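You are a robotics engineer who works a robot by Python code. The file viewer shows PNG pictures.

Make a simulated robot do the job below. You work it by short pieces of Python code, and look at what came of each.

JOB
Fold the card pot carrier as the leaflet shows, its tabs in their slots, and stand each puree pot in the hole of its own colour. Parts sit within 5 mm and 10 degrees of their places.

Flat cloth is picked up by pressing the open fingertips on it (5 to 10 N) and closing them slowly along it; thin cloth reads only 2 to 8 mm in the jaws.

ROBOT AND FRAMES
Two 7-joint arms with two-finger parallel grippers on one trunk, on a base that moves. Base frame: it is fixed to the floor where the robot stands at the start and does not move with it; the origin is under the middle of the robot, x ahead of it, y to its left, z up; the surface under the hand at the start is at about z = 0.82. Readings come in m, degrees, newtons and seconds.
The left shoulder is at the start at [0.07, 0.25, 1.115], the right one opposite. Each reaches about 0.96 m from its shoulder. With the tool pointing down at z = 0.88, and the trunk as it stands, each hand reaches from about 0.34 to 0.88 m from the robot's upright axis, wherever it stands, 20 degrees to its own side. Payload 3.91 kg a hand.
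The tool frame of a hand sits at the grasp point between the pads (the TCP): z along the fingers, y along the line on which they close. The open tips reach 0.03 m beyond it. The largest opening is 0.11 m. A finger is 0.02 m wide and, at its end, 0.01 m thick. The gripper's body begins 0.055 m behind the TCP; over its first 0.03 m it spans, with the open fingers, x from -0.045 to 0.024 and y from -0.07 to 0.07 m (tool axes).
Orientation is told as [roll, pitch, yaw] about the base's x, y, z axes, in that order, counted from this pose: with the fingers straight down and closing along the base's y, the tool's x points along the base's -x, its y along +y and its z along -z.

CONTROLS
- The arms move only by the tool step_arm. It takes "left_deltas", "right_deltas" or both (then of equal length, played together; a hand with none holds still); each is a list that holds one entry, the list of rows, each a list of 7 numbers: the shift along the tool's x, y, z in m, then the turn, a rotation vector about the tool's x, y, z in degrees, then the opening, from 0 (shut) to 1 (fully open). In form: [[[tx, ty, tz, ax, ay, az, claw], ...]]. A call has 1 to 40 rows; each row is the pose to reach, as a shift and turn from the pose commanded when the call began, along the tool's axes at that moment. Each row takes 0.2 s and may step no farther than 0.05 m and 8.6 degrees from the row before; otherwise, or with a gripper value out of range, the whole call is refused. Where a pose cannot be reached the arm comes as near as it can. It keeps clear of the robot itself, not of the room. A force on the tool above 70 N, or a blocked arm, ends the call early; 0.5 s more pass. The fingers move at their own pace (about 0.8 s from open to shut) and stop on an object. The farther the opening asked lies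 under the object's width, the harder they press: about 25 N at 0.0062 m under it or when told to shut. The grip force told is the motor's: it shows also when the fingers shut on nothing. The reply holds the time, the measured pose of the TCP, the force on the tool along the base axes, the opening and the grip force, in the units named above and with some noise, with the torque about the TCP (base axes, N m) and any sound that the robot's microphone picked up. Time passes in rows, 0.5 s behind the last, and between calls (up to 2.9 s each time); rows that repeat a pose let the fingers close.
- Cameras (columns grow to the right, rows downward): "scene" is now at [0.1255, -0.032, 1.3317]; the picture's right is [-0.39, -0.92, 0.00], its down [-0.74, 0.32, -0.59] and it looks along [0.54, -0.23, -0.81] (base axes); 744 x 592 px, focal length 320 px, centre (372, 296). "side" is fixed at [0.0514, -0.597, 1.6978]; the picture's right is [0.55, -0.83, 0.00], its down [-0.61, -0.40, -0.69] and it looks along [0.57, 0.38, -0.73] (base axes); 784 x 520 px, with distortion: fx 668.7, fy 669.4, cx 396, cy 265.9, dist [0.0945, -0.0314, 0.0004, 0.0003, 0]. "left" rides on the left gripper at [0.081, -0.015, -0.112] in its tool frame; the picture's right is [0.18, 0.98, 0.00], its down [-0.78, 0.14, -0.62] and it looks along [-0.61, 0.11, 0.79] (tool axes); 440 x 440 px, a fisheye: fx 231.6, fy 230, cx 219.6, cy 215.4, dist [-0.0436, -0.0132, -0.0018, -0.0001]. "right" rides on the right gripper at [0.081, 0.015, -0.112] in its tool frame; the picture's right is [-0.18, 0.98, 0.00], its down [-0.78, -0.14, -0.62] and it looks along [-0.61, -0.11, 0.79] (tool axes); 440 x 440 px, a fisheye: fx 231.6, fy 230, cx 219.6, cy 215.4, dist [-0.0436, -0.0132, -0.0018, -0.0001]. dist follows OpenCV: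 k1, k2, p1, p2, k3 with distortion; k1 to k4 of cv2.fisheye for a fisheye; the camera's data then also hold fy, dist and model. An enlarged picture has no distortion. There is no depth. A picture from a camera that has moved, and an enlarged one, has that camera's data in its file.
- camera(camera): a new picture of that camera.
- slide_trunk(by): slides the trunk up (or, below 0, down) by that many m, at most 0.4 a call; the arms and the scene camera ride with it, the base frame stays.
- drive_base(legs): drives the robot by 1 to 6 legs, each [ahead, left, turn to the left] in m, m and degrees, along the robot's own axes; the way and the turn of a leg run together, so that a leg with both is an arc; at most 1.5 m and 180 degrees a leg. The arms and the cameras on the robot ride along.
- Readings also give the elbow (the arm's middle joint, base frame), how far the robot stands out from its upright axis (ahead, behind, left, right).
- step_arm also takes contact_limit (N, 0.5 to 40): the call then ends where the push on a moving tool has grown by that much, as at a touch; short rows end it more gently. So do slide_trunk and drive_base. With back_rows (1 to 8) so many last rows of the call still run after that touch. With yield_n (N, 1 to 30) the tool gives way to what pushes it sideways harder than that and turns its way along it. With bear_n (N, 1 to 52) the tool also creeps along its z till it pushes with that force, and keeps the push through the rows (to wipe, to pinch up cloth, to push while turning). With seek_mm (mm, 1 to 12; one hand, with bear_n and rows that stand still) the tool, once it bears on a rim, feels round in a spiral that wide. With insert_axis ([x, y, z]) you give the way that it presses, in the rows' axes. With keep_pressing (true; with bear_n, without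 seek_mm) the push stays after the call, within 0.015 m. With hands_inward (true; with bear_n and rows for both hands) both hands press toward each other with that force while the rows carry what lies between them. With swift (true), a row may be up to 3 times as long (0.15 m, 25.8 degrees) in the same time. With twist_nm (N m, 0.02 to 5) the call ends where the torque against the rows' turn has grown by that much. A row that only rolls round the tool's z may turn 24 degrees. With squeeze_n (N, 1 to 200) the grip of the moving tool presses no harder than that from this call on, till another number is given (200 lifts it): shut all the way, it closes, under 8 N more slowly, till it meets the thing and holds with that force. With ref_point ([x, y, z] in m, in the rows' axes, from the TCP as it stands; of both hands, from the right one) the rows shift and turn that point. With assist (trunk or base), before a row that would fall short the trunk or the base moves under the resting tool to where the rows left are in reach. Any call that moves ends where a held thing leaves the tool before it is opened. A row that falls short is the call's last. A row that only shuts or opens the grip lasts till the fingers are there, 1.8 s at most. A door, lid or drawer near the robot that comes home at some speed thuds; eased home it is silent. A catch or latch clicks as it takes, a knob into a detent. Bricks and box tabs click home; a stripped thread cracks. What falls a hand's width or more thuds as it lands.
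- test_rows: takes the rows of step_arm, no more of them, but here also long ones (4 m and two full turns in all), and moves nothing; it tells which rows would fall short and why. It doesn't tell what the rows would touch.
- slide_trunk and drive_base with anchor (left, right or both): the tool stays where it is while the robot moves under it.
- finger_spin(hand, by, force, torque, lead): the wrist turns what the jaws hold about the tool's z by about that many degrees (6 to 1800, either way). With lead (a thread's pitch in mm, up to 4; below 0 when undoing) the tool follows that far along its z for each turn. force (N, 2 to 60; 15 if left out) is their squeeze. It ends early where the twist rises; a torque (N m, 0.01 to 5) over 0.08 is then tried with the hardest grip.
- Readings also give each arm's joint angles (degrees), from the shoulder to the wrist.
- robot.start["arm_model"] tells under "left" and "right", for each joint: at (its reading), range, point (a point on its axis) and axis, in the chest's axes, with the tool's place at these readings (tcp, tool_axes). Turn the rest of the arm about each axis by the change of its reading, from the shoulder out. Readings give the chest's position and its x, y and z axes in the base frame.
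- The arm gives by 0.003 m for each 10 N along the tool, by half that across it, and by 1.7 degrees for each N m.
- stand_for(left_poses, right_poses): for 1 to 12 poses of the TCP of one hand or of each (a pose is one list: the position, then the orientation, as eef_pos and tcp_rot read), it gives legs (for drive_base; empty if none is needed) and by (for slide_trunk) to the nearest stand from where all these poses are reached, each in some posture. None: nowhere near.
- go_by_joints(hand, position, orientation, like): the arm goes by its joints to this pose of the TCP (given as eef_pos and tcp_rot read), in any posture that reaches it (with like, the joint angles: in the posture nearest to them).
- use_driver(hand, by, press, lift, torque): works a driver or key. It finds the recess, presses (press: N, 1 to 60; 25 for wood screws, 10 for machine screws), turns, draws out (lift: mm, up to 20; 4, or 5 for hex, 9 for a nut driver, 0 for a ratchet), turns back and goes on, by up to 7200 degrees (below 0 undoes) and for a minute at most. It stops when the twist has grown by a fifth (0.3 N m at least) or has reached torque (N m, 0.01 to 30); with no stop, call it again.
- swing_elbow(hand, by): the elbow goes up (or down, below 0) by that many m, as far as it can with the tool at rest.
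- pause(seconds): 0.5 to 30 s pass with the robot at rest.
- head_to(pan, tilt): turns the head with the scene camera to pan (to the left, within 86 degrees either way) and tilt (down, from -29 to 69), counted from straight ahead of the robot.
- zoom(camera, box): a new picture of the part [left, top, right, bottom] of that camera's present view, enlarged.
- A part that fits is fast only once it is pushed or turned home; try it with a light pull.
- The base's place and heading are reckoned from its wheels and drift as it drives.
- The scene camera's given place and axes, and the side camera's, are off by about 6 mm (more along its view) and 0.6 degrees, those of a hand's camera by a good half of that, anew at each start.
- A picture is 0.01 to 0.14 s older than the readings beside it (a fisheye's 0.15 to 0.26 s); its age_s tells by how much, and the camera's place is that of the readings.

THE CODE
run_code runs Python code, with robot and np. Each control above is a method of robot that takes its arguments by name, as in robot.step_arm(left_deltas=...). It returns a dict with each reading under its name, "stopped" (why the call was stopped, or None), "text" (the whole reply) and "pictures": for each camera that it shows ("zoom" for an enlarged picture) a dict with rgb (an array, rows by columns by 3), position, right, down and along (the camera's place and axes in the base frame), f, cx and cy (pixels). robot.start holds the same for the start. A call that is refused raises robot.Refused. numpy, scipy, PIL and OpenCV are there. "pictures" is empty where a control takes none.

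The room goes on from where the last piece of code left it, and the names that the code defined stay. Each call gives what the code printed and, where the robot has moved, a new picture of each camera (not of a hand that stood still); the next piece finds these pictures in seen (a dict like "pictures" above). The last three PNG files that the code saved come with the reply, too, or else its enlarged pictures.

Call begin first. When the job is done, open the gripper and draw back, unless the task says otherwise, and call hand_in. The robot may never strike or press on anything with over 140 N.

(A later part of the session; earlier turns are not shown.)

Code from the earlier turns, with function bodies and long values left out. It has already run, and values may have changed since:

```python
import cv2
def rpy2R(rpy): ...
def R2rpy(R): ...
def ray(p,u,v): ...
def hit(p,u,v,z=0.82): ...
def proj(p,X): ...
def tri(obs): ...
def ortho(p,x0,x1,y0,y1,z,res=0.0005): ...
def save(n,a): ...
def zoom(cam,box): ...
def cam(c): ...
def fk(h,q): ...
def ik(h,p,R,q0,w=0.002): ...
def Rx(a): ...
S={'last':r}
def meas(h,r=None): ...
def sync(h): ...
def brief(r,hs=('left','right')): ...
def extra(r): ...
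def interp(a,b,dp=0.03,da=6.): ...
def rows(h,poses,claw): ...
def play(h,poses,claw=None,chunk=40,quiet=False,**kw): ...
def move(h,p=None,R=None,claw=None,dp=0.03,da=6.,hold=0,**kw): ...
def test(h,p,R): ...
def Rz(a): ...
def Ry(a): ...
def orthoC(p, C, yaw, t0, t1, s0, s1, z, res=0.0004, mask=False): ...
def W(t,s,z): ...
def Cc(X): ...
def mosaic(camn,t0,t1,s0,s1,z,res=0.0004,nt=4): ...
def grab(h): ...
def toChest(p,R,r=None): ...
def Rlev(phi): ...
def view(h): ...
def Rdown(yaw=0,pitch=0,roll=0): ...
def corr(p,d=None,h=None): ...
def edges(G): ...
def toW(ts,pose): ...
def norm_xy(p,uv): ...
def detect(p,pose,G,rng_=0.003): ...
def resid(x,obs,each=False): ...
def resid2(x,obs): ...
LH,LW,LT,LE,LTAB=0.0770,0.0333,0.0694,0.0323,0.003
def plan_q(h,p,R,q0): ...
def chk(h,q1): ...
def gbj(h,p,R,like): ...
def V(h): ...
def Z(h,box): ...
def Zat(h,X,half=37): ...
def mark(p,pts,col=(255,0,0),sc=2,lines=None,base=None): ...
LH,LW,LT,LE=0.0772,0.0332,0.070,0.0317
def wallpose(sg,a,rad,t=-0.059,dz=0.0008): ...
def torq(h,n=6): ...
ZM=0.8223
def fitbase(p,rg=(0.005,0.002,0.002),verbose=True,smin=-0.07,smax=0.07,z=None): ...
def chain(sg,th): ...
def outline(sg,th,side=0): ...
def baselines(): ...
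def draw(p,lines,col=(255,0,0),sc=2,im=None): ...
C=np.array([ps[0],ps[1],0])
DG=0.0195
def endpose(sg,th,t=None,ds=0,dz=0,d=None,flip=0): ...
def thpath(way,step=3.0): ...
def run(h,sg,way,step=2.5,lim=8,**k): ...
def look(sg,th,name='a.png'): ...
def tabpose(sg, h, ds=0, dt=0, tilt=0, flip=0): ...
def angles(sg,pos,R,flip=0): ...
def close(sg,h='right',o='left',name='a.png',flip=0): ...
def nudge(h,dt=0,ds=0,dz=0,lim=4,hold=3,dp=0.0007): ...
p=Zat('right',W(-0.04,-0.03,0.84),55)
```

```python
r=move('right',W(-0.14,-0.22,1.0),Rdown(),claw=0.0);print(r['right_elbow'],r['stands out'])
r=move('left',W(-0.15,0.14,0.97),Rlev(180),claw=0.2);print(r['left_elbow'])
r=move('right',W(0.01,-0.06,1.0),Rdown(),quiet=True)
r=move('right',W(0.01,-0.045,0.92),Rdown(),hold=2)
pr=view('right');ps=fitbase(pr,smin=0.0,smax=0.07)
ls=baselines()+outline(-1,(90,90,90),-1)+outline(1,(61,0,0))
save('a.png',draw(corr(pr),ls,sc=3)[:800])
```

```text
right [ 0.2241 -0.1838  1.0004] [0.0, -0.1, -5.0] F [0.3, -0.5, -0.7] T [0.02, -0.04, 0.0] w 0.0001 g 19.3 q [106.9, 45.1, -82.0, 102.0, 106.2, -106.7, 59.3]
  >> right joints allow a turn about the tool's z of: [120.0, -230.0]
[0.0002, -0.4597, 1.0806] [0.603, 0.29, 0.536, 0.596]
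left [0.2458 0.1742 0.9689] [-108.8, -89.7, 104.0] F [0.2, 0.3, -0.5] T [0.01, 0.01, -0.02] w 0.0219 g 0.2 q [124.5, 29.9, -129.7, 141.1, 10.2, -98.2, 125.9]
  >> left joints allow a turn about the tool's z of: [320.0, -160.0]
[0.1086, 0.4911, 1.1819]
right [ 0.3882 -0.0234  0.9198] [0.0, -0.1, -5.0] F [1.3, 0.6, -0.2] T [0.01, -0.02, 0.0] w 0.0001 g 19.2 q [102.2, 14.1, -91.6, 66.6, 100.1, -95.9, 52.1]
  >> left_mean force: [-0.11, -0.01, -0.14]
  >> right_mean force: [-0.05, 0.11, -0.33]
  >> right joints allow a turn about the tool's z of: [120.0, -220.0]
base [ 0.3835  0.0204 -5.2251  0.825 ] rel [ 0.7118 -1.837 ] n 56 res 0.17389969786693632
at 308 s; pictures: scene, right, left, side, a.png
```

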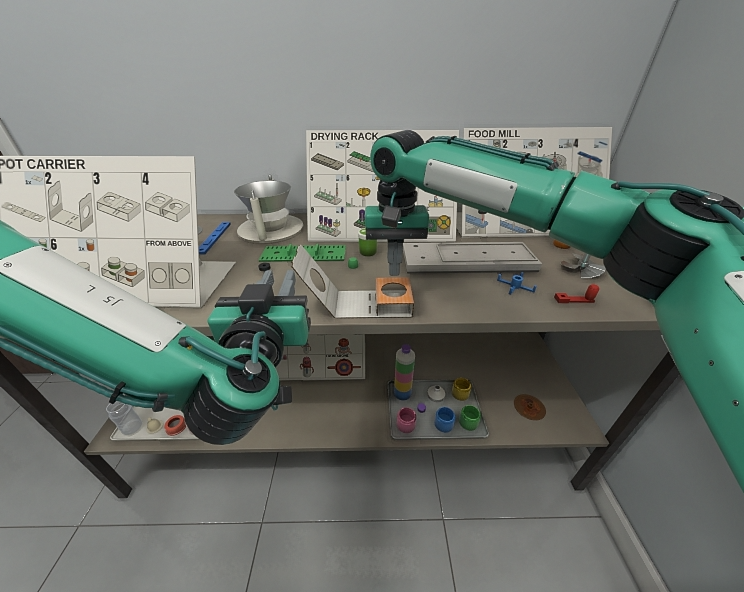

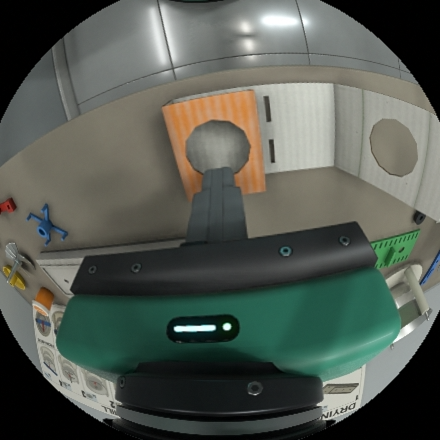

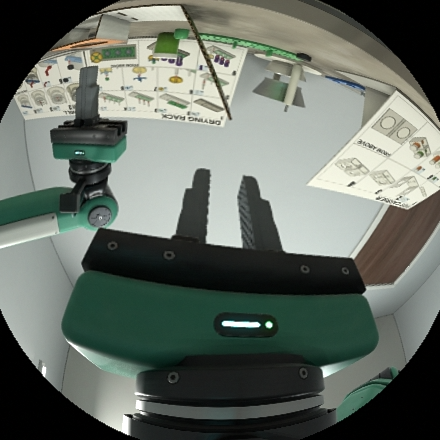

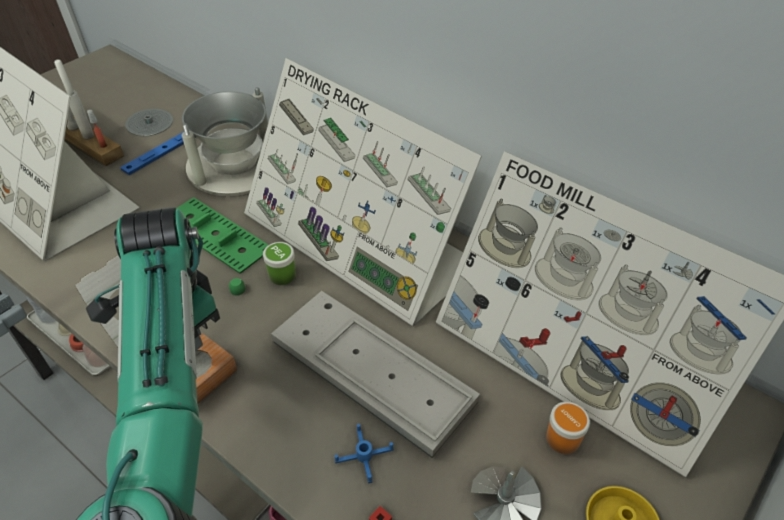

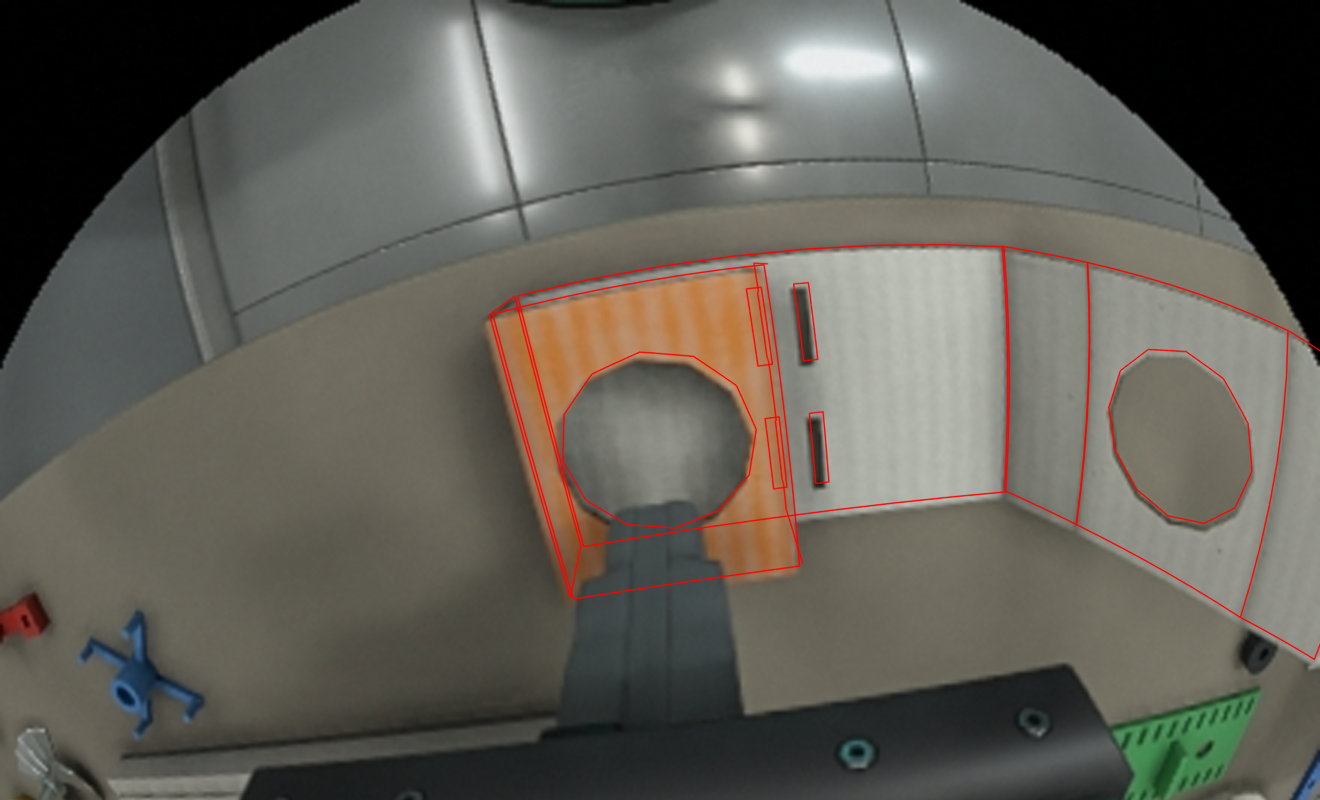

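```python
CL=C.copy()
r=robot.swing_elbow(hand='left',by=-0.28);S['last']=r;brief(r,['left']);print(r['left_elbow'])
RAD=0.026
r=move('left',*wallpose(1,61,RAD,t=-0.095,dz=0.0),claw=0.13,hold=3);print(r['left_elbow'])
view('left')
p=Zat('left',W(-0.046,0.085,0.845),55);save('a.png',draw(p,baselines()+outline(1,(61,0,0))))
```

```text
left [0.2456 0.1748 0.9694] [-84.9, -89.7, 79.9] F [0.4, -0.1, -0.1] T [-0.03, 0.0, -0.01] w 0.0219 g 0.0 q [72.3, 40.7, -76.7, 141.2, -9.3, -98.8, 78.8]
[0.12, 0.5497, 0.8979]
left [0.2949 0.1202 0.8433] [-90.1, -60.9, 85.5] F [0.1, -0.8, 0.5] T [-0.01, 0.01, -0.02] w 0.0139 g 0.1 q [54.8, 32.5, -78.2, 124.5, -29.0, -87.3, 109.7]
  >> left_mean force: [-0.02, -0.2, 0.16]
  >> right_mean force: [0.0, -0.15, -0.05]
  >> left joints allow a turn about the tool's z of: [350.0, -120.0]
[0.1, 0.5008, 0.7948]
at 313 s; pictures: scene, left, side, a.png
```

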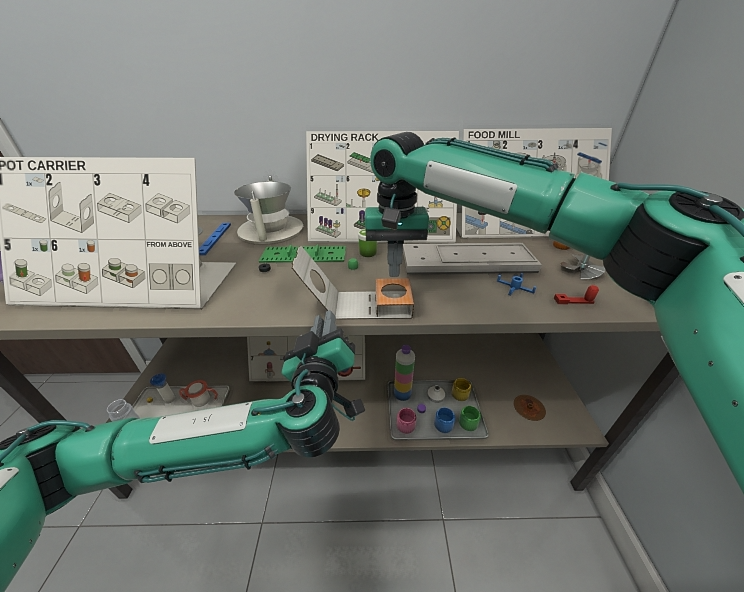

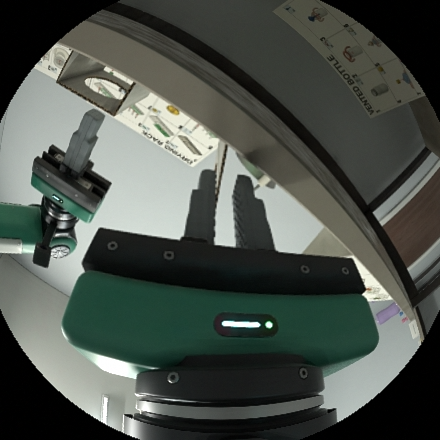

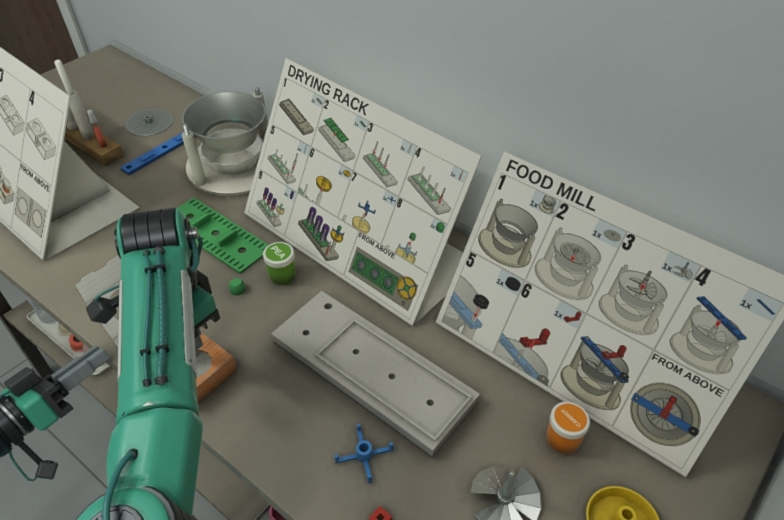

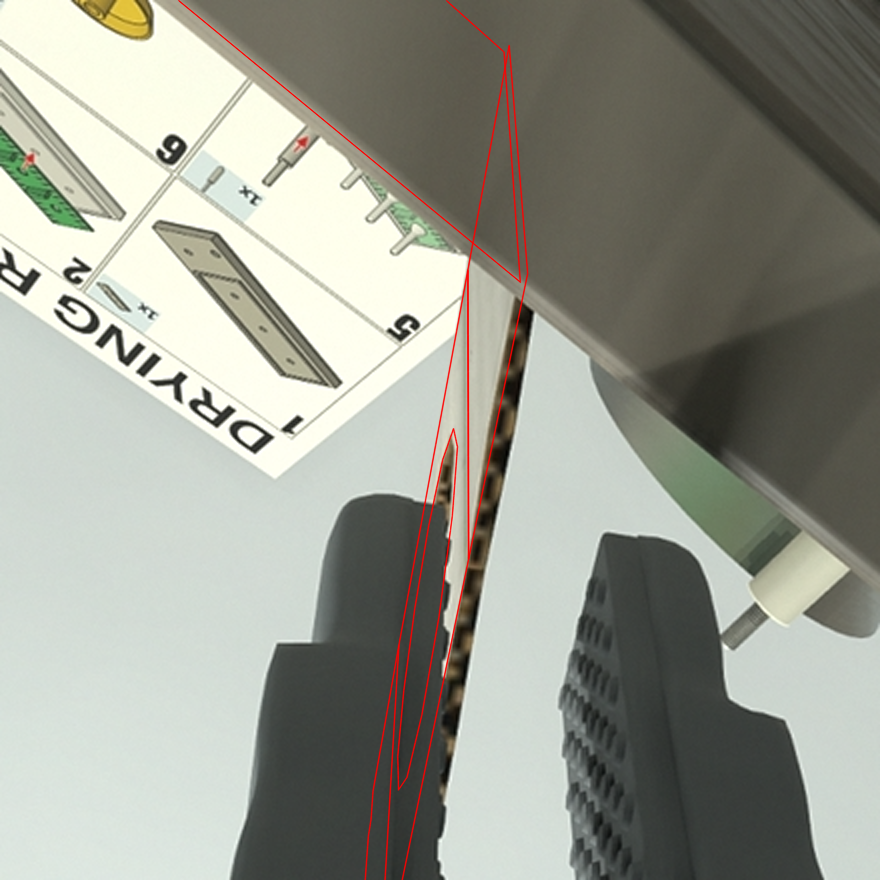

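```python
r=move('left',*wallpose(1,61,RAD,t=-0.059,dz=0.0),dp=0.004,contact_limit=3,hold=1)
assert not r['stopped']
r=move('left',claw=0.0,hold=6,squeeze_n=10)
assert r['left_width']>0.0015
r=play('left',[wallpose(1,a,RAD,dz=0.0003) for a in list(np.arange(64,119,3))+[118]*4],contact_limit=8)
p=Zat('scene',W(0,0.02,0.86),85);save('a.png',p['rgb'])
assert not r['stopped']
r=play('left',[wallpose(1,a,RAD,dz=0.0) for a in list(np.arange(115,87,-3))+[88]*2],contact_limit=8,quiet=True)
r=move('left',claw=0.2,hold=4,quiet=True)
r=move('left',wallpose(1,88,RAD,t=-0.10,dz=0)[0],hold=1,dp=0.01)
r=move('left',*endpose(1,(86,0,0),t=-0.10),claw=0.25,hold=1)
```

```text
left [0.3323 0.117  0.8441] [-90.3, -60.9, 85.4] F [-0.6, -0.5, -0.1] T [0.0, -0.02, 0.02] w 0.0139 g 0.1 q [56.5, 31.9, -77.0, 119.3, -26.8, -83.0, 110.7]
  >> left joints allow a turn about the tool's z of: [350.0, -120.0]
left [0.3324 0.1165 0.8446] [-90.3, -60.7, 85.4] F [-0.8, 0.1, 0.9] T [-0.1, -0.01, -0.02] w 0.0028 g 10.4 q [56.9, 31.9, -77.4, 119.2, -26.6, -83.1, 111.3]
  >> left_mean force: [0.06, 0.04, 0.31]
  >> right_mean force: [0.04, -0.12, -0.01]
  >> left joints allow a turn about the tool's z of: [350.0, -120.0]
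left [0.3304 0.0921 0.8452] [90.2, -62.3, -95.4] F [0.7, 0.4, 0.5] T [-0.05, -0.02, 0.02] w 0.0028 g 10.6 q [71.9, 29.2, -93.8, 117.5, -20.3, -90.2, 66.0]
  >> left_mean force: [0.56, 0.45, 1.59]
  >> right_mean force: [0.14, -0.14, 0.1]
  >> left joints allow a turn about the tool's z of: [290.0, -170.0]
left [0.2912 0.1091 0.8472] [-92.1, -88.1, 86.9] F [0.4, 0.4, -0.1] T [0.01, 0.02, 0.0] w 0.0223 g 0.0 q [62.6, 31.6, -86.0, 124.6, -25.7, -91.8, 87.5]
  >> left joints allow a turn about the tool's z of: [320.0, -140.0]
left [0.292  0.1159 0.9428] [-92.6, -86.1, 87.8] F [0.2, 0.2, -0.5] T [-0.02, 0.01, 0.01] w 0.0279 g 0.1 q [70.5, 31.6, -78.1, 129.4, -13.7, -95.5, 82.5]
  >> left joints allow a turn about the tool's z of: [330.0, -150.0]
at 329 s; pictures: scene, left, side, a.png
```

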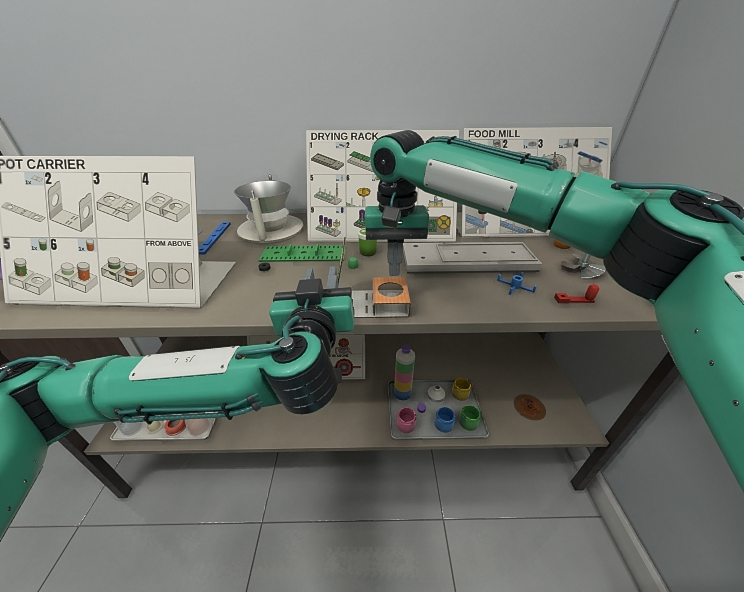

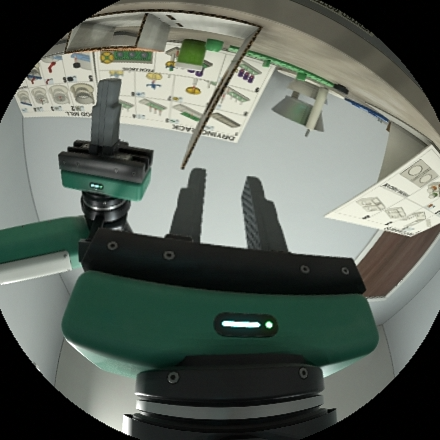

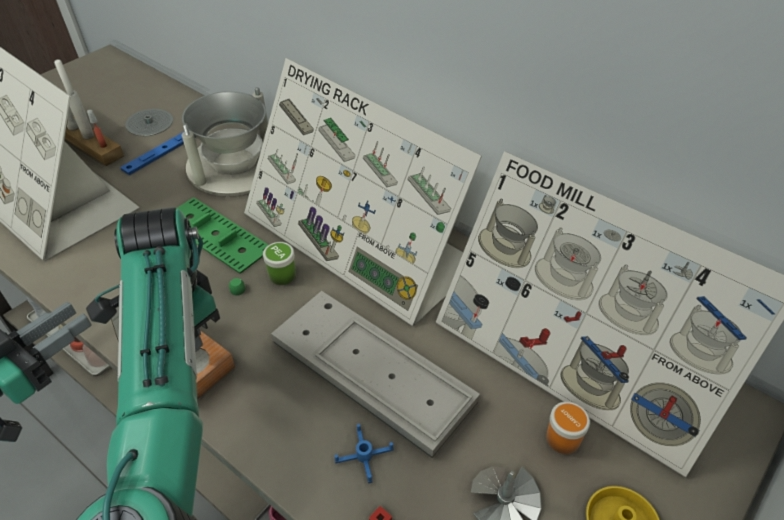

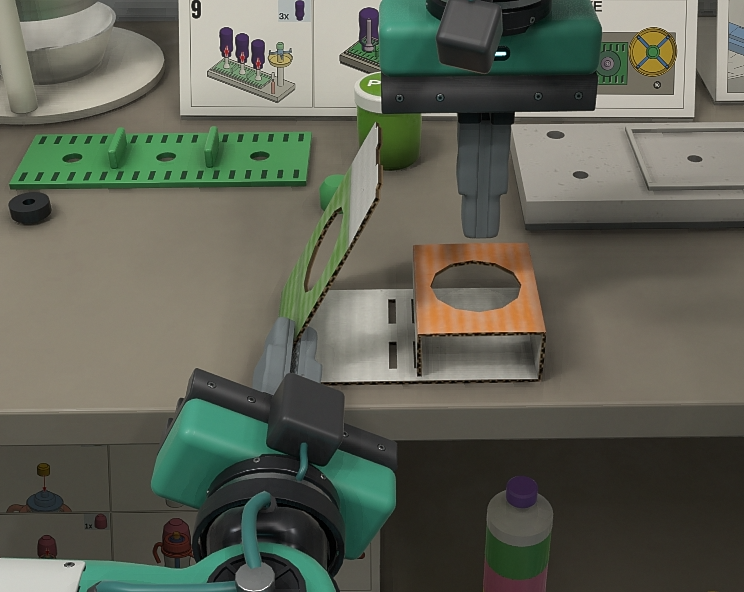

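```python
pr=view('right');pl=view('left')
C=W(0,0.003,0)
ps=fitbase(pr,smin=0.0,smax=0.06,rg=(0.005,0.003,0.002));C=np.array([ps[0],ps[1],0]);YAW=ps[2]
ls=baselines()+outline(-1,(90,90,90),-1)+outline(1,(96,0,0))
save('a.png',np.hstack([draw(corr(pl),ls,sc=2),draw(corr(pr),ls,sc=2)])[:560])
```

```text
base [ 0.3851  0.0268 -5.2893  0.8251] rel [1.7846 1.7157] n 50 res 0.19500505276419056
at 331 s; pictures: scene, side, a.png
```

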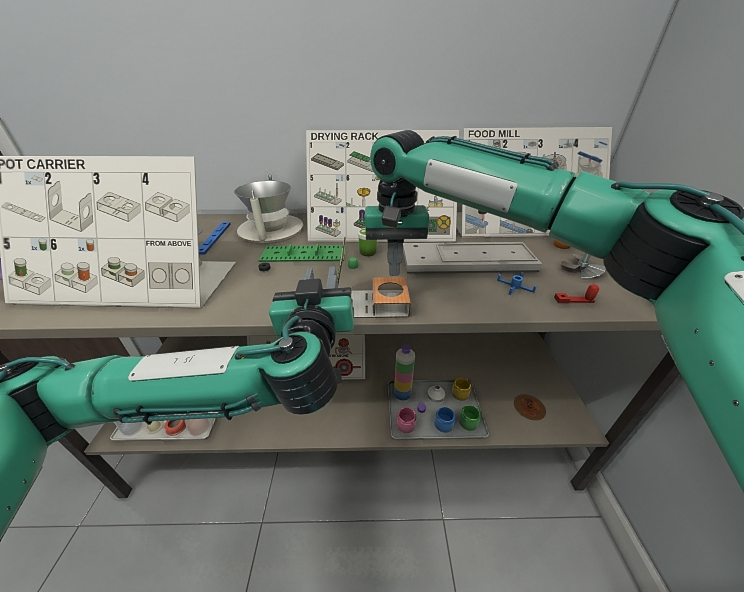

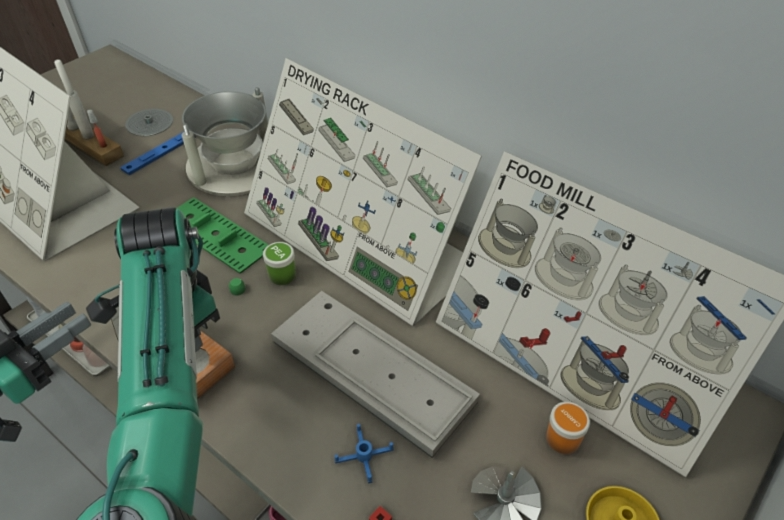

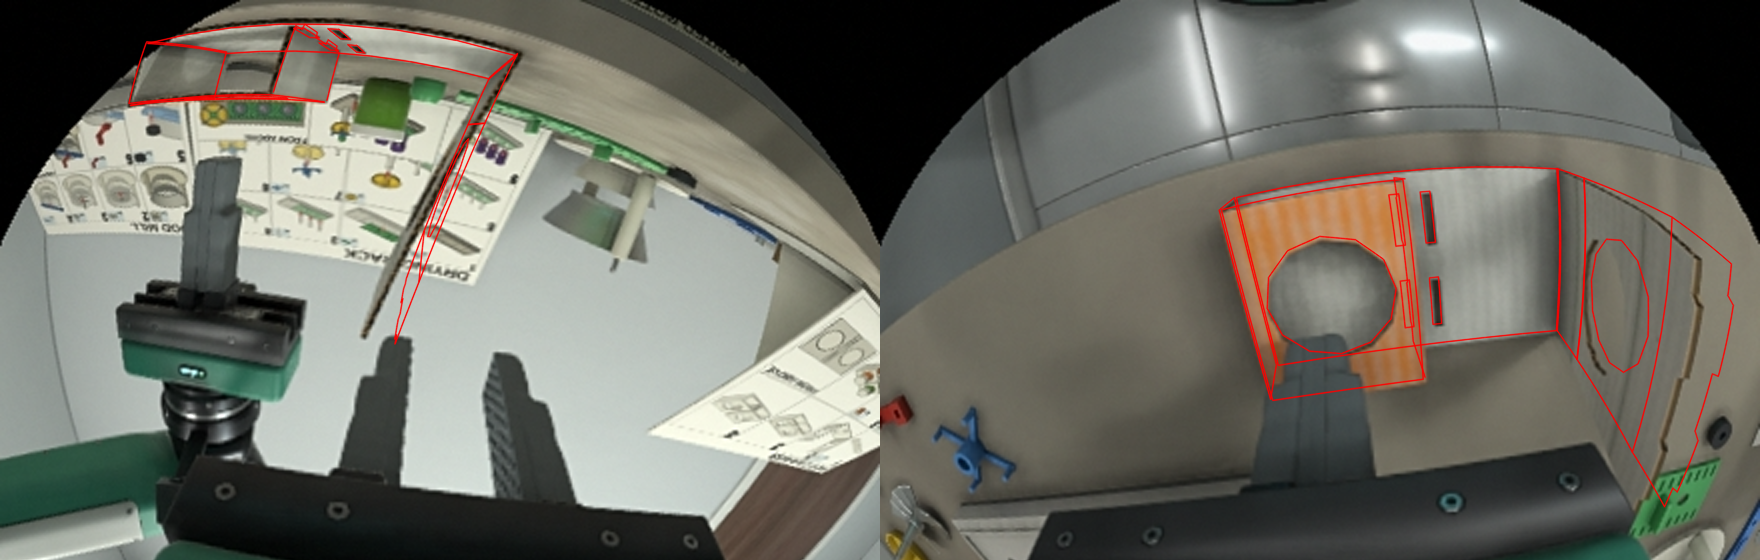

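```python
r=move('right',W(0.002,-0.046,0.90),Rdown(),hold=2,quiet=True)
r=move('right',W(0.002,-0.046,0.845),dp=0.003,contact_limit=2.0)
print(Cc(meas('right')[0]))
assert meas('right')[0][2]<0.856
r=robot.step_arm(right_deltas=[[[0,0,0,0,0,0,0.0]]*10],bear_n=14,keep_pressing=True);S['last']=r;brief(r,['right']);sync('right')
pr=view('right');ps=fitbase(pr,smin=0.0,smax=0.06,rg=(0.004,0.002,0.002));C=np.array([ps[0],ps[1],0]);YAW=ps[2]
TG=-0.059
r=move('left',*endpose(1,(101,0,0),t=-0.095),claw=0.25,hold=3)
pl=view('left')
ls=baselines()+outline(-1,(90,90,90),-1)+outline(1,(101,0,0))
save('a.png',np.hstack([draw(corr(pl),ls,sc=2),draw(corr(pr),ls,sc=2)])[:560])
```

```text
right [ 0.3829 -0.0206  0.8527] [0.0, -0.1, -5.0] F [0.7, 0.8, -0.4] T [0.02, -0.01, 0.0] w 0.0001 g 20.0 q [97.4, 15.2, -93.6, 70.5, 97.1, -90.8, 54.4]
STOPPED stopped in row 18 (right hand): the force on the tool changed by as much as was asked; the commanded pose now lies on the row's line, as far along as the tool got
  >> right joints allow a turn about the tool's z of: [120.0, -220.0]
  >> stopped in row 18 (right hand): the force on the tool changed by as much as was asked; the commanded pose now lies on the row's line, as far along as the tool got
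[ 0.0022 -0.0474  0.8527]
right [ 0.3828 -0.0207  0.8525] [0.0, -0.2, -5.0] F [-1.7, -2.2, 13.8] T [-0.04, 0.03, 0.0] w 0.0001 g 19.8 q [97.2, 15.2, -93.5, 70.3, 96.8, -90.7, 54.2]
  >> left_mean force: [0.22, 0.09, 0.1]
  >> right_mean force: [-0.05, -1.71, 13.43]
  >> right_still pressing with: 14
  >> right joints allow a turn about the tool's z of: [120.0, -220.0]
base [ 0.3832  0.0272 -5.1981  0.8242] rel [-1.9998  0.2104] n 45 res 0.015249038405563825
left [0.2932 0.0894 0.9418] [92.5, -79.0, -97.4] F [0.9, -0.7, -0.3] T [-0.01, 0.0, 0.03] w 0.0279 g 0.0 q [75.0, 27.9, -83.3, 126.2, -12.6, -97.5, 71.4]
  >> left_mean force: [0.07, -0.14, -0.07]
  >> right_mean force: [-0.36, -1.18, 13.45]
  >> right_still pressing with: 14
  >> left joints allow a turn about the tool's z of: [310.0, -160.0]
at 341 s; pictures: scene, right, left, side, a.png
```

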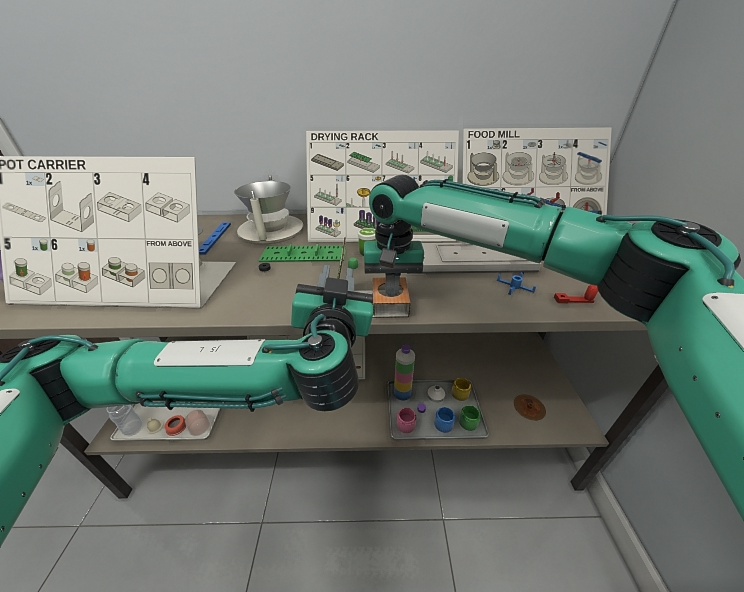

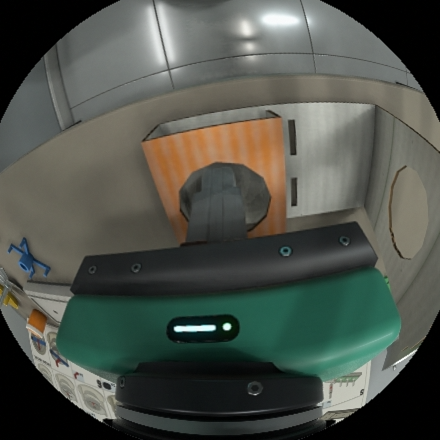

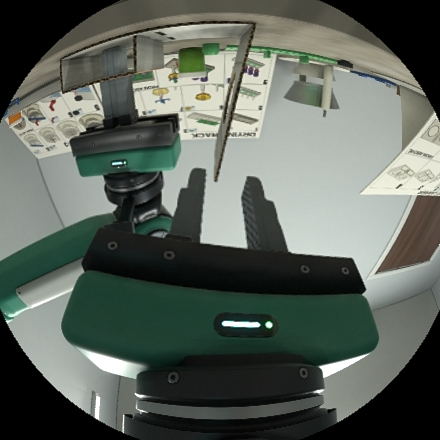

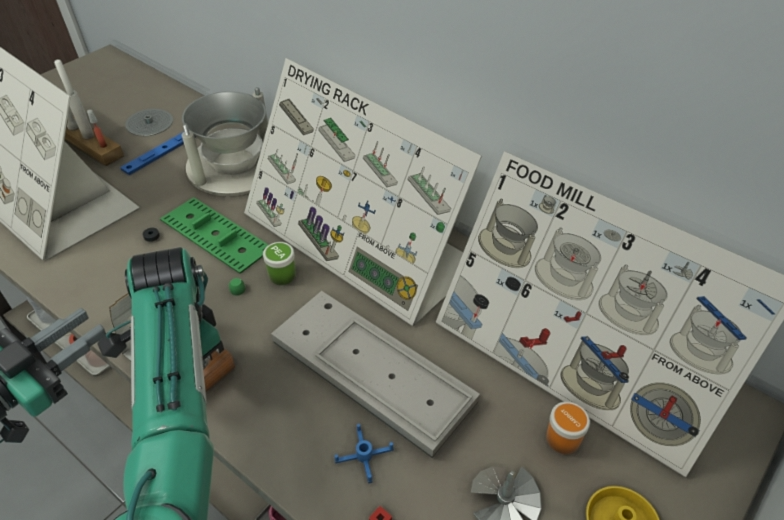

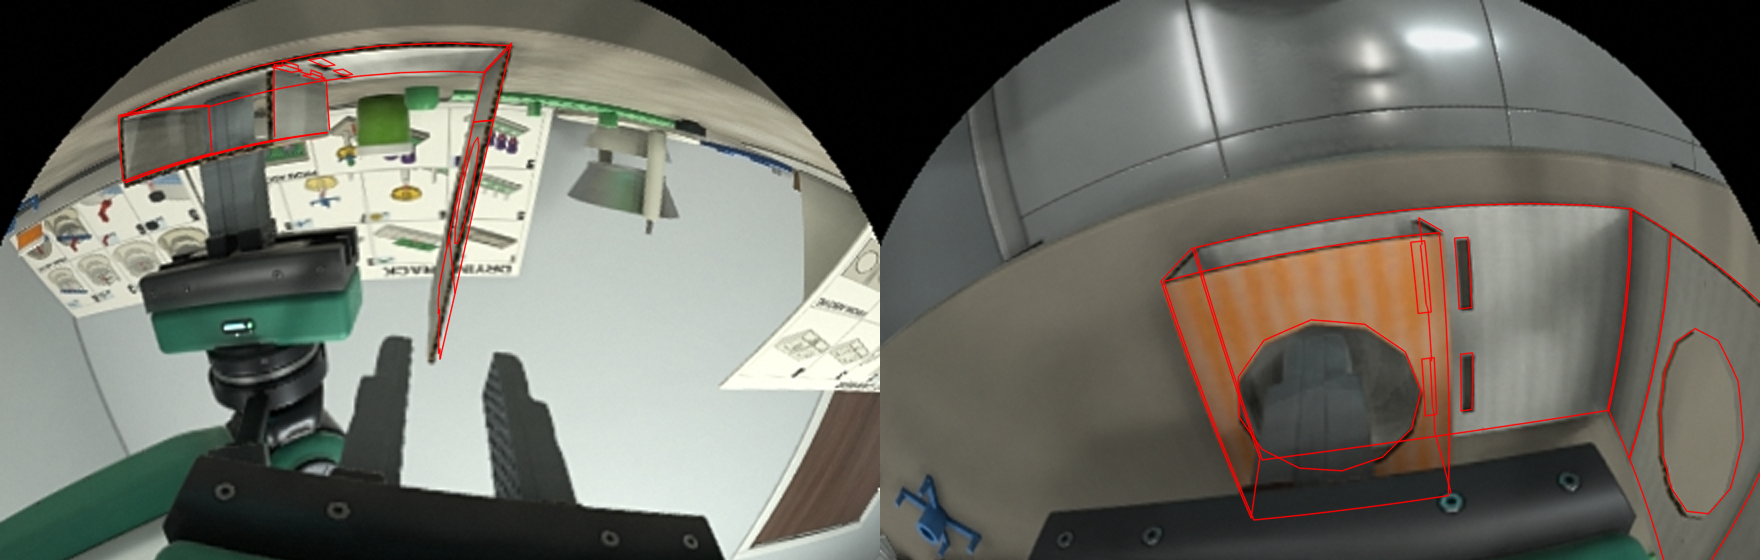

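```python
way=[(102,0,0),(101.5,4,5),(78,36,8),(68,42,30),(62,44,60),(60,46,88),(60,58,117),(58,95,95),(56,115,64),(66,95,85),(86,86,95)]
mn=[]
for th in thpath(way):
    P,a=chain(1,th);e=np.array([np.cos(a[2]),np.sin(a[2])]);n=np.array([-e[1],e[0]])
    pts=np.array([P[2]+e*d for d in np.linspace(0,LE+LTAB,8)])-[0,ZM]
    dbody=np.min(np.hypot(np.maximum(pts[:,0]-0.025,0),np.maximum(0.085-pts[:,1],0)))
    fc=np.array([P[2]+e*(DG+d)+n*s_*0.0115 for s_ in (1,-1) for d in (-.01,.01)])-[0,ZM]
    mn.append((dbody,pts[:,0].min(),pts[:,1].min(),fc[:,1].min(),fc[:,0].min()))
print(np.array(mn).min(0)*1000)
t=robot.test_rows(left_deltas=[rows('left',[endpose(1,way[0])]+[endpose(1,th) for th in thpath(way,9)][:39],0.25)]);print(t['text'],len(thpath(way,9)))
r=move('left',*endpose(1,way[0]),dp=0.005,contact_limit=3,hold=1)
assert not r['stopped']
r=move('left',claw=0.0,hold=6,squeeze_n=12)
assert r['left_width']>0.0015
r=run('left',1,way[0:3],step=2)
pl,pr=look(1,way[2])
```

```text
[12.2429  6.7239  8.2088  7.7133 -2.831 ]
every row is in reach 36
left [0.329  0.0847 0.9416] [92.1, -78.0, -96.9] F [-0.3, 0.4, -1.3] T [-0.04, 0.0, 0.0] w 0.0279 g 0.1 q [75.9, 27.9, -83.0, 120.7, -11.4, -92.2, 71.4]
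  >> right_still pressing with: 14
  >> left joints allow a turn about the tool's z of: [310.0, -160.0]
left [0.3285 0.0848 0.9416] [91.7, -78.1, -96.6] F [-1.8, -0.6, 2.1] T [-0.02, -0.02, -0.05] w 0.0023 g 13.2 q [75.7, 27.9, -82.7, 120.7, -11.4, -92.1, 71.3]
  >> left_mean force: [-0.65, -0.37, 0.96]
  >> right_mean force: [-0.21, -1.18, 13.33]
  >> right_still pressing with: 14
  >> left joints allow a turn about the tool's z of: [310.0, -160.0]
left [0.3281 0.0775 0.939 ] [91.3, -60.2, -96.1] F [-0.7, -1.0, 2.3] T [-0.03, -0.02, -0.01] w 0.0023 g 12.9 q [80.6, 27.2, -88.3, 120.0, -9.5, -93.1, 58.2]
STOPPED stopped in row 20 (left hand): the force on the tool changed by as much as was asked; the commanded pose now lies on the row's line, as far along as the tool got
  >> right_still pressing with: 14
  >> left joints allow a turn about the tool's z of: [290.0, -180.0]
  >> stopped in row 20 (left hand): the force on the tool changed by as much as was asked; the commanded pose now lies on the row's line, as far along as the tool got
err [-0.3834 -0.2176  3.7404]
at 353 s; pictures: scene, left, side, a.png
```

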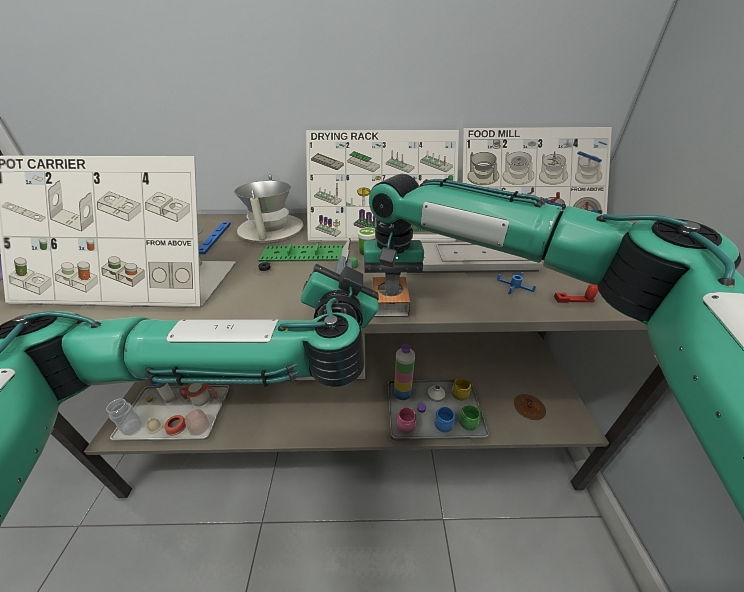

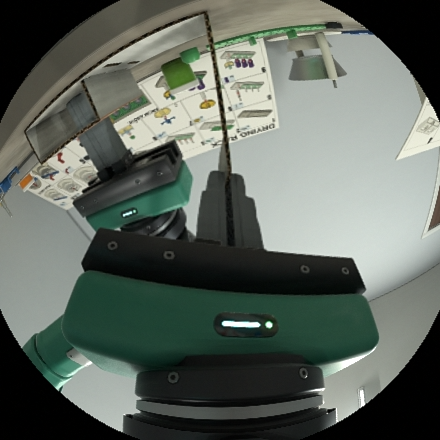

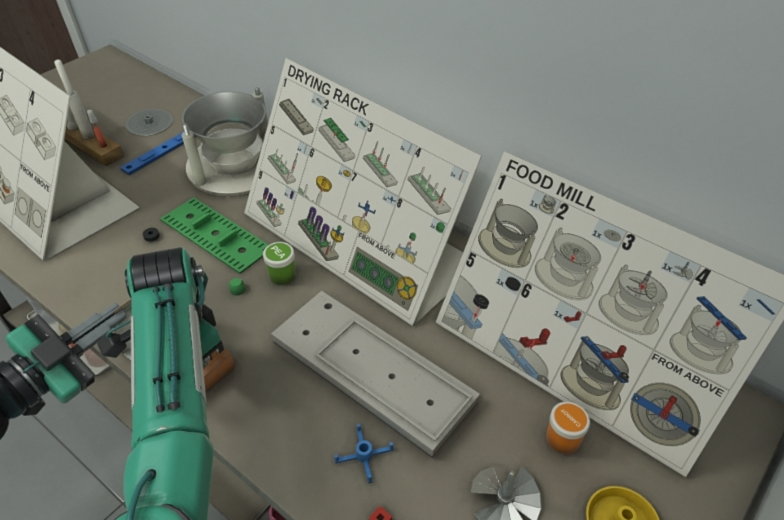

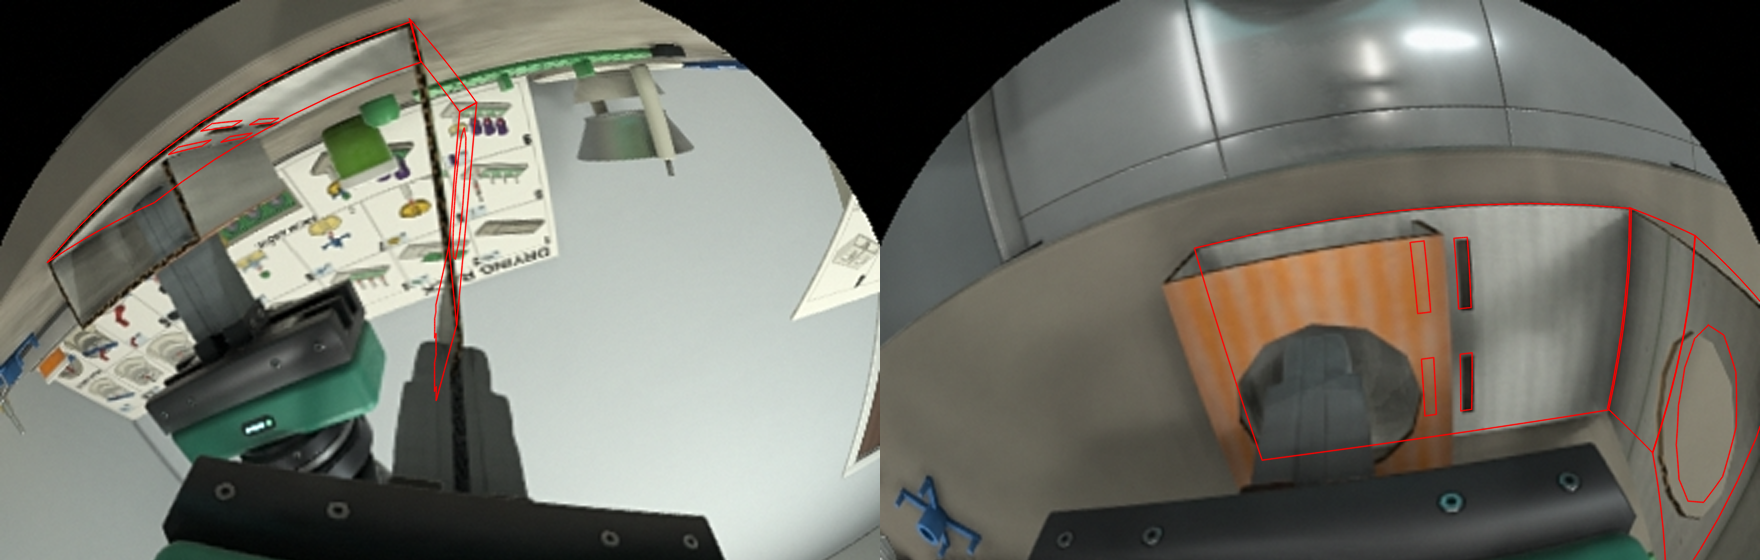

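```python
r=move('left',claw=0.25,hold=5)
r=nudge('left',dt=-40,dp=0.006,hold=1)
def toppose(sg,th1,th2,d=0.022,t=-0.059,dr=0.0):
    a=np.radians([th1,th1+th2]);v=np.array([LH,ZM])+(LW+dr)*np.array([np.cos(a[0]),np.sin(a[0])])+d*np.array([np.cos(a[1]),np.sin(a[1])])
    return (W(t,sg*v[0],v[1]),Rlev(sg*(th1+th2-270)))
r=move('left',*toppose(1,102,0,t=-0.097),claw=0.2,hold=3)
pl,pr=look(1,(102,0,5))
```

```text
left [0.3286 0.0777 0.9388] [90.1, -59.5, -95.2] F [0.6, 0.0, 0.2] T [0.03, 0.04, 0.03] w 0.0272 g 0.0 q [80.8, 27.1, -88.2, 120.0, -8.7, -93.3, 57.4]
  >> left_mean force: [-0.13, -0.07, 0.23]
  >> right_mean force: [-0.49, -1.04, 13.55]
  >> right_still pressing with: 14
  >> left joints allow a turn about the tool's z of: [290.0, -180.0]
left [0.2883 0.0818 0.9381] [90.1, -59.5, -95.2] F [0.7, -0.5, 0.0] T [-0.01, -0.02, 0.0] w 0.0272 g 0.0 q [79.8, 26.9, -88.7, 126.0, -10.0, -99.5, 56.7]
  >> right_still pressing with: 14
  >> left joints allow a turn about the tool's z of: [300.0, -180.0]
left [0.2913 0.1019 0.8763] [88.7, -77.3, -93.8] F [0.3, 0.1, -0.2] T [0.01, 0.0, 0.01] w 0.0223 g 0.1 q [69.3, 30.6, -88.0, 125.6, -19.6, -94.8, 74.0]
  >> left_mean force: [-0.06, 0.13, -0.14]
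  >> right_mean force: [-0.09, 0.89, 13.48]
  >> right_still pressing with: 14
  >> left joints allow a turn about the tool's z of: [310.0, -160.0]
at 360 s; pictures: scene, left, side, a.png
```

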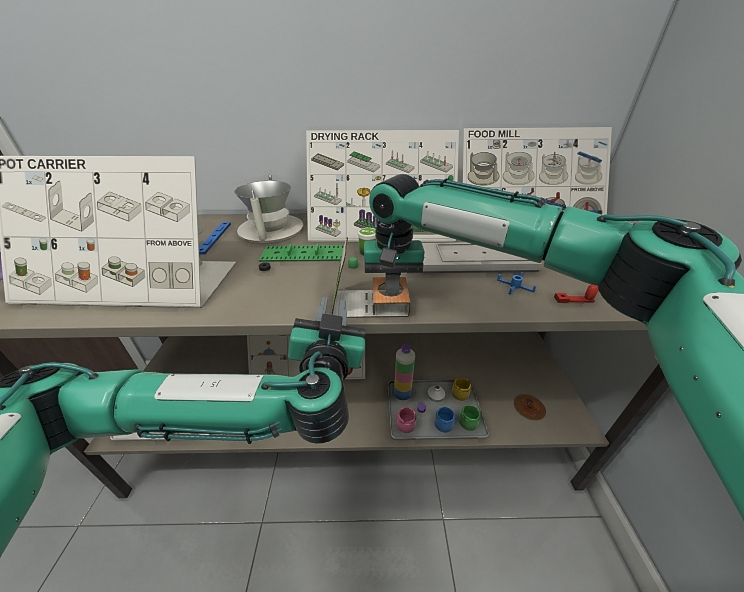

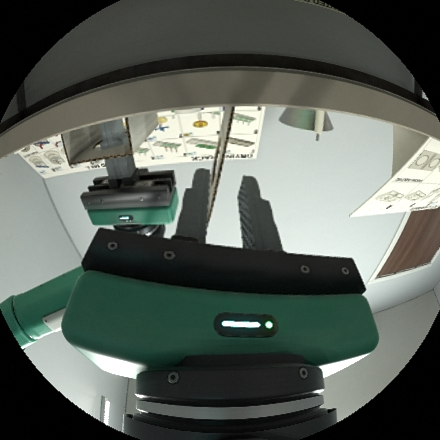

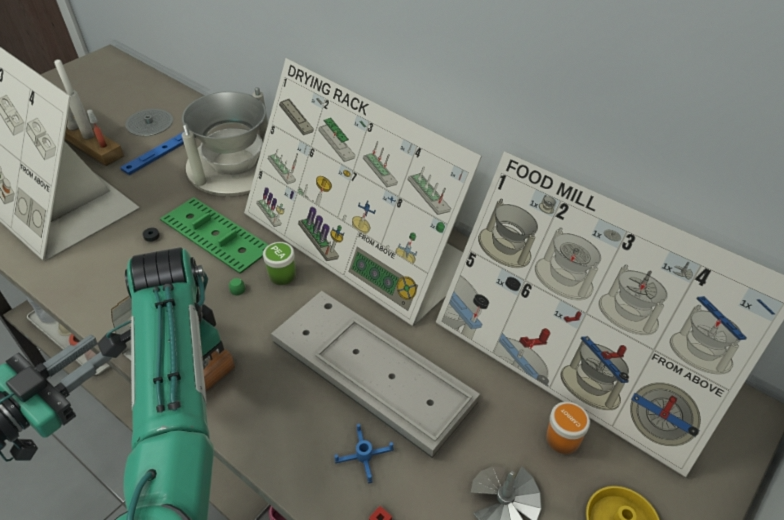

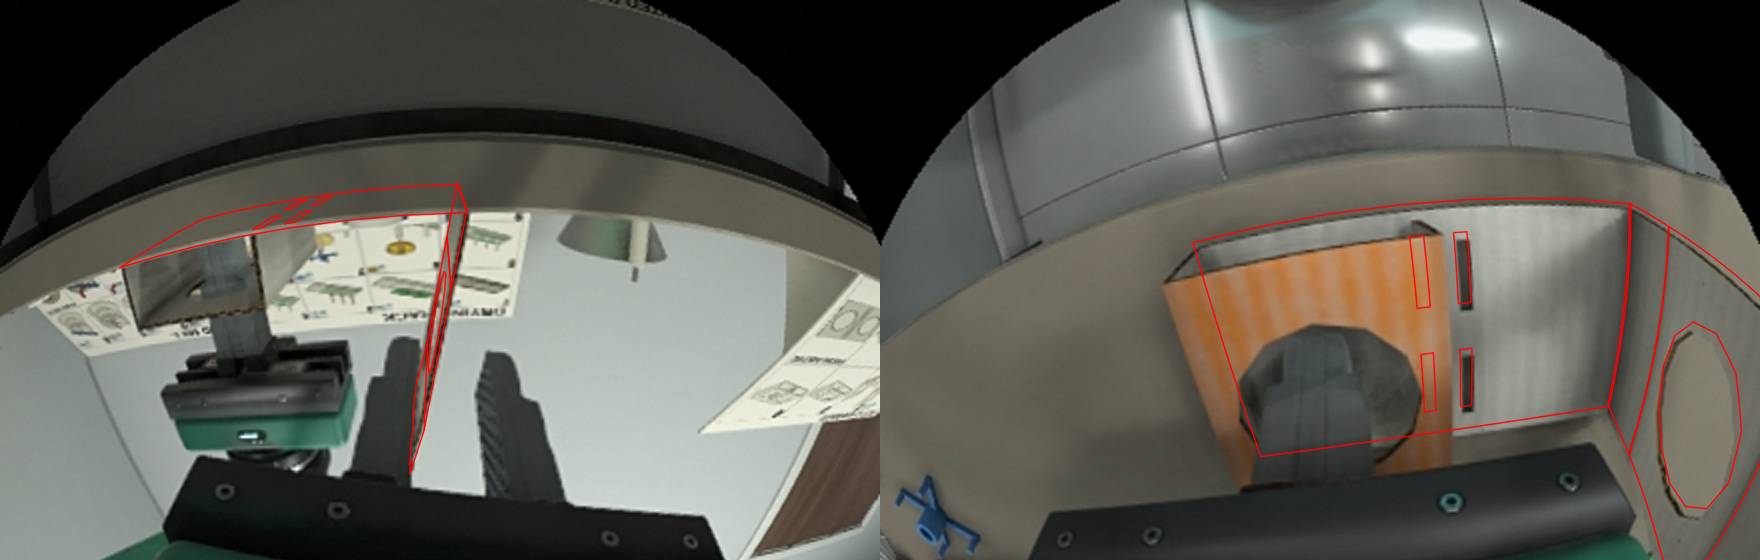

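```python
r=move('left',*toppose(1,102,0),dp=0.005,contact_limit=3,hold=1)
assert not r['stopped']
r=move('left',claw=0.0,hold=6,squeeze_n=12)
assert r['left_width']>0.0015
r=play('left',[toppose(1,102-44*k,54*k) for k in list(np.linspace(0,1,28)[1:])+[1,1,1]],contact_limit=8)
pl,pr=look(1,(58,54,0))
```

```text
left [0.3305 0.0992 0.8756] [88.8, -77.3, -93.8] F [0.4, 0.3, -0.3] T [-0.01, 0.01, -0.02] w 0.0223 g 0.0 q [70.3, 30.5, -86.9, 119.7, -18.0, -89.1, 75.0]
  >> right_still pressing with: 14
  >> left joints allow a turn about the tool's z of: [310.0, -160.0]
left [0.33   0.0993 0.8753] [88.4, -77.6, -93.7] F [-1.6, -0.4, 0.1] T [-0.06, 0.0, -0.06] w 0.0025 g 13.0 q [70.8, 30.6, -87.4, 119.8, -17.8, -89.1, 75.6]
  >> left_mean force: [-0.58, -0.5, 0.13]
  >> right_mean force: [0.12, 0.74, 13.37]
  >> right_still pressing with: 14
  >> left joints allow a turn about the tool's z of: [310.0, -160.0]
left [0.3304 0.1178 0.871 ] [88.7, -67.7, -94.2] F [1.8, -5.9, -1.0] T [-0.23, -0.01, -0.11] w 0.0025 g 13.6 q [73.2, 33.6, -90.5, 121.2, -16.8, -88.2, 68.8]
  >> left_mean force: [1.4, -5.91, 0.12]
  >> right_mean force: [-0.35, 3.18, 13.52]
  >> right_still pressing with: 14
  >> left joints allow a turn about the tool's z of: [290.0, -170.0]
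at 372 s; pictures: scene, left, side, a.png
```

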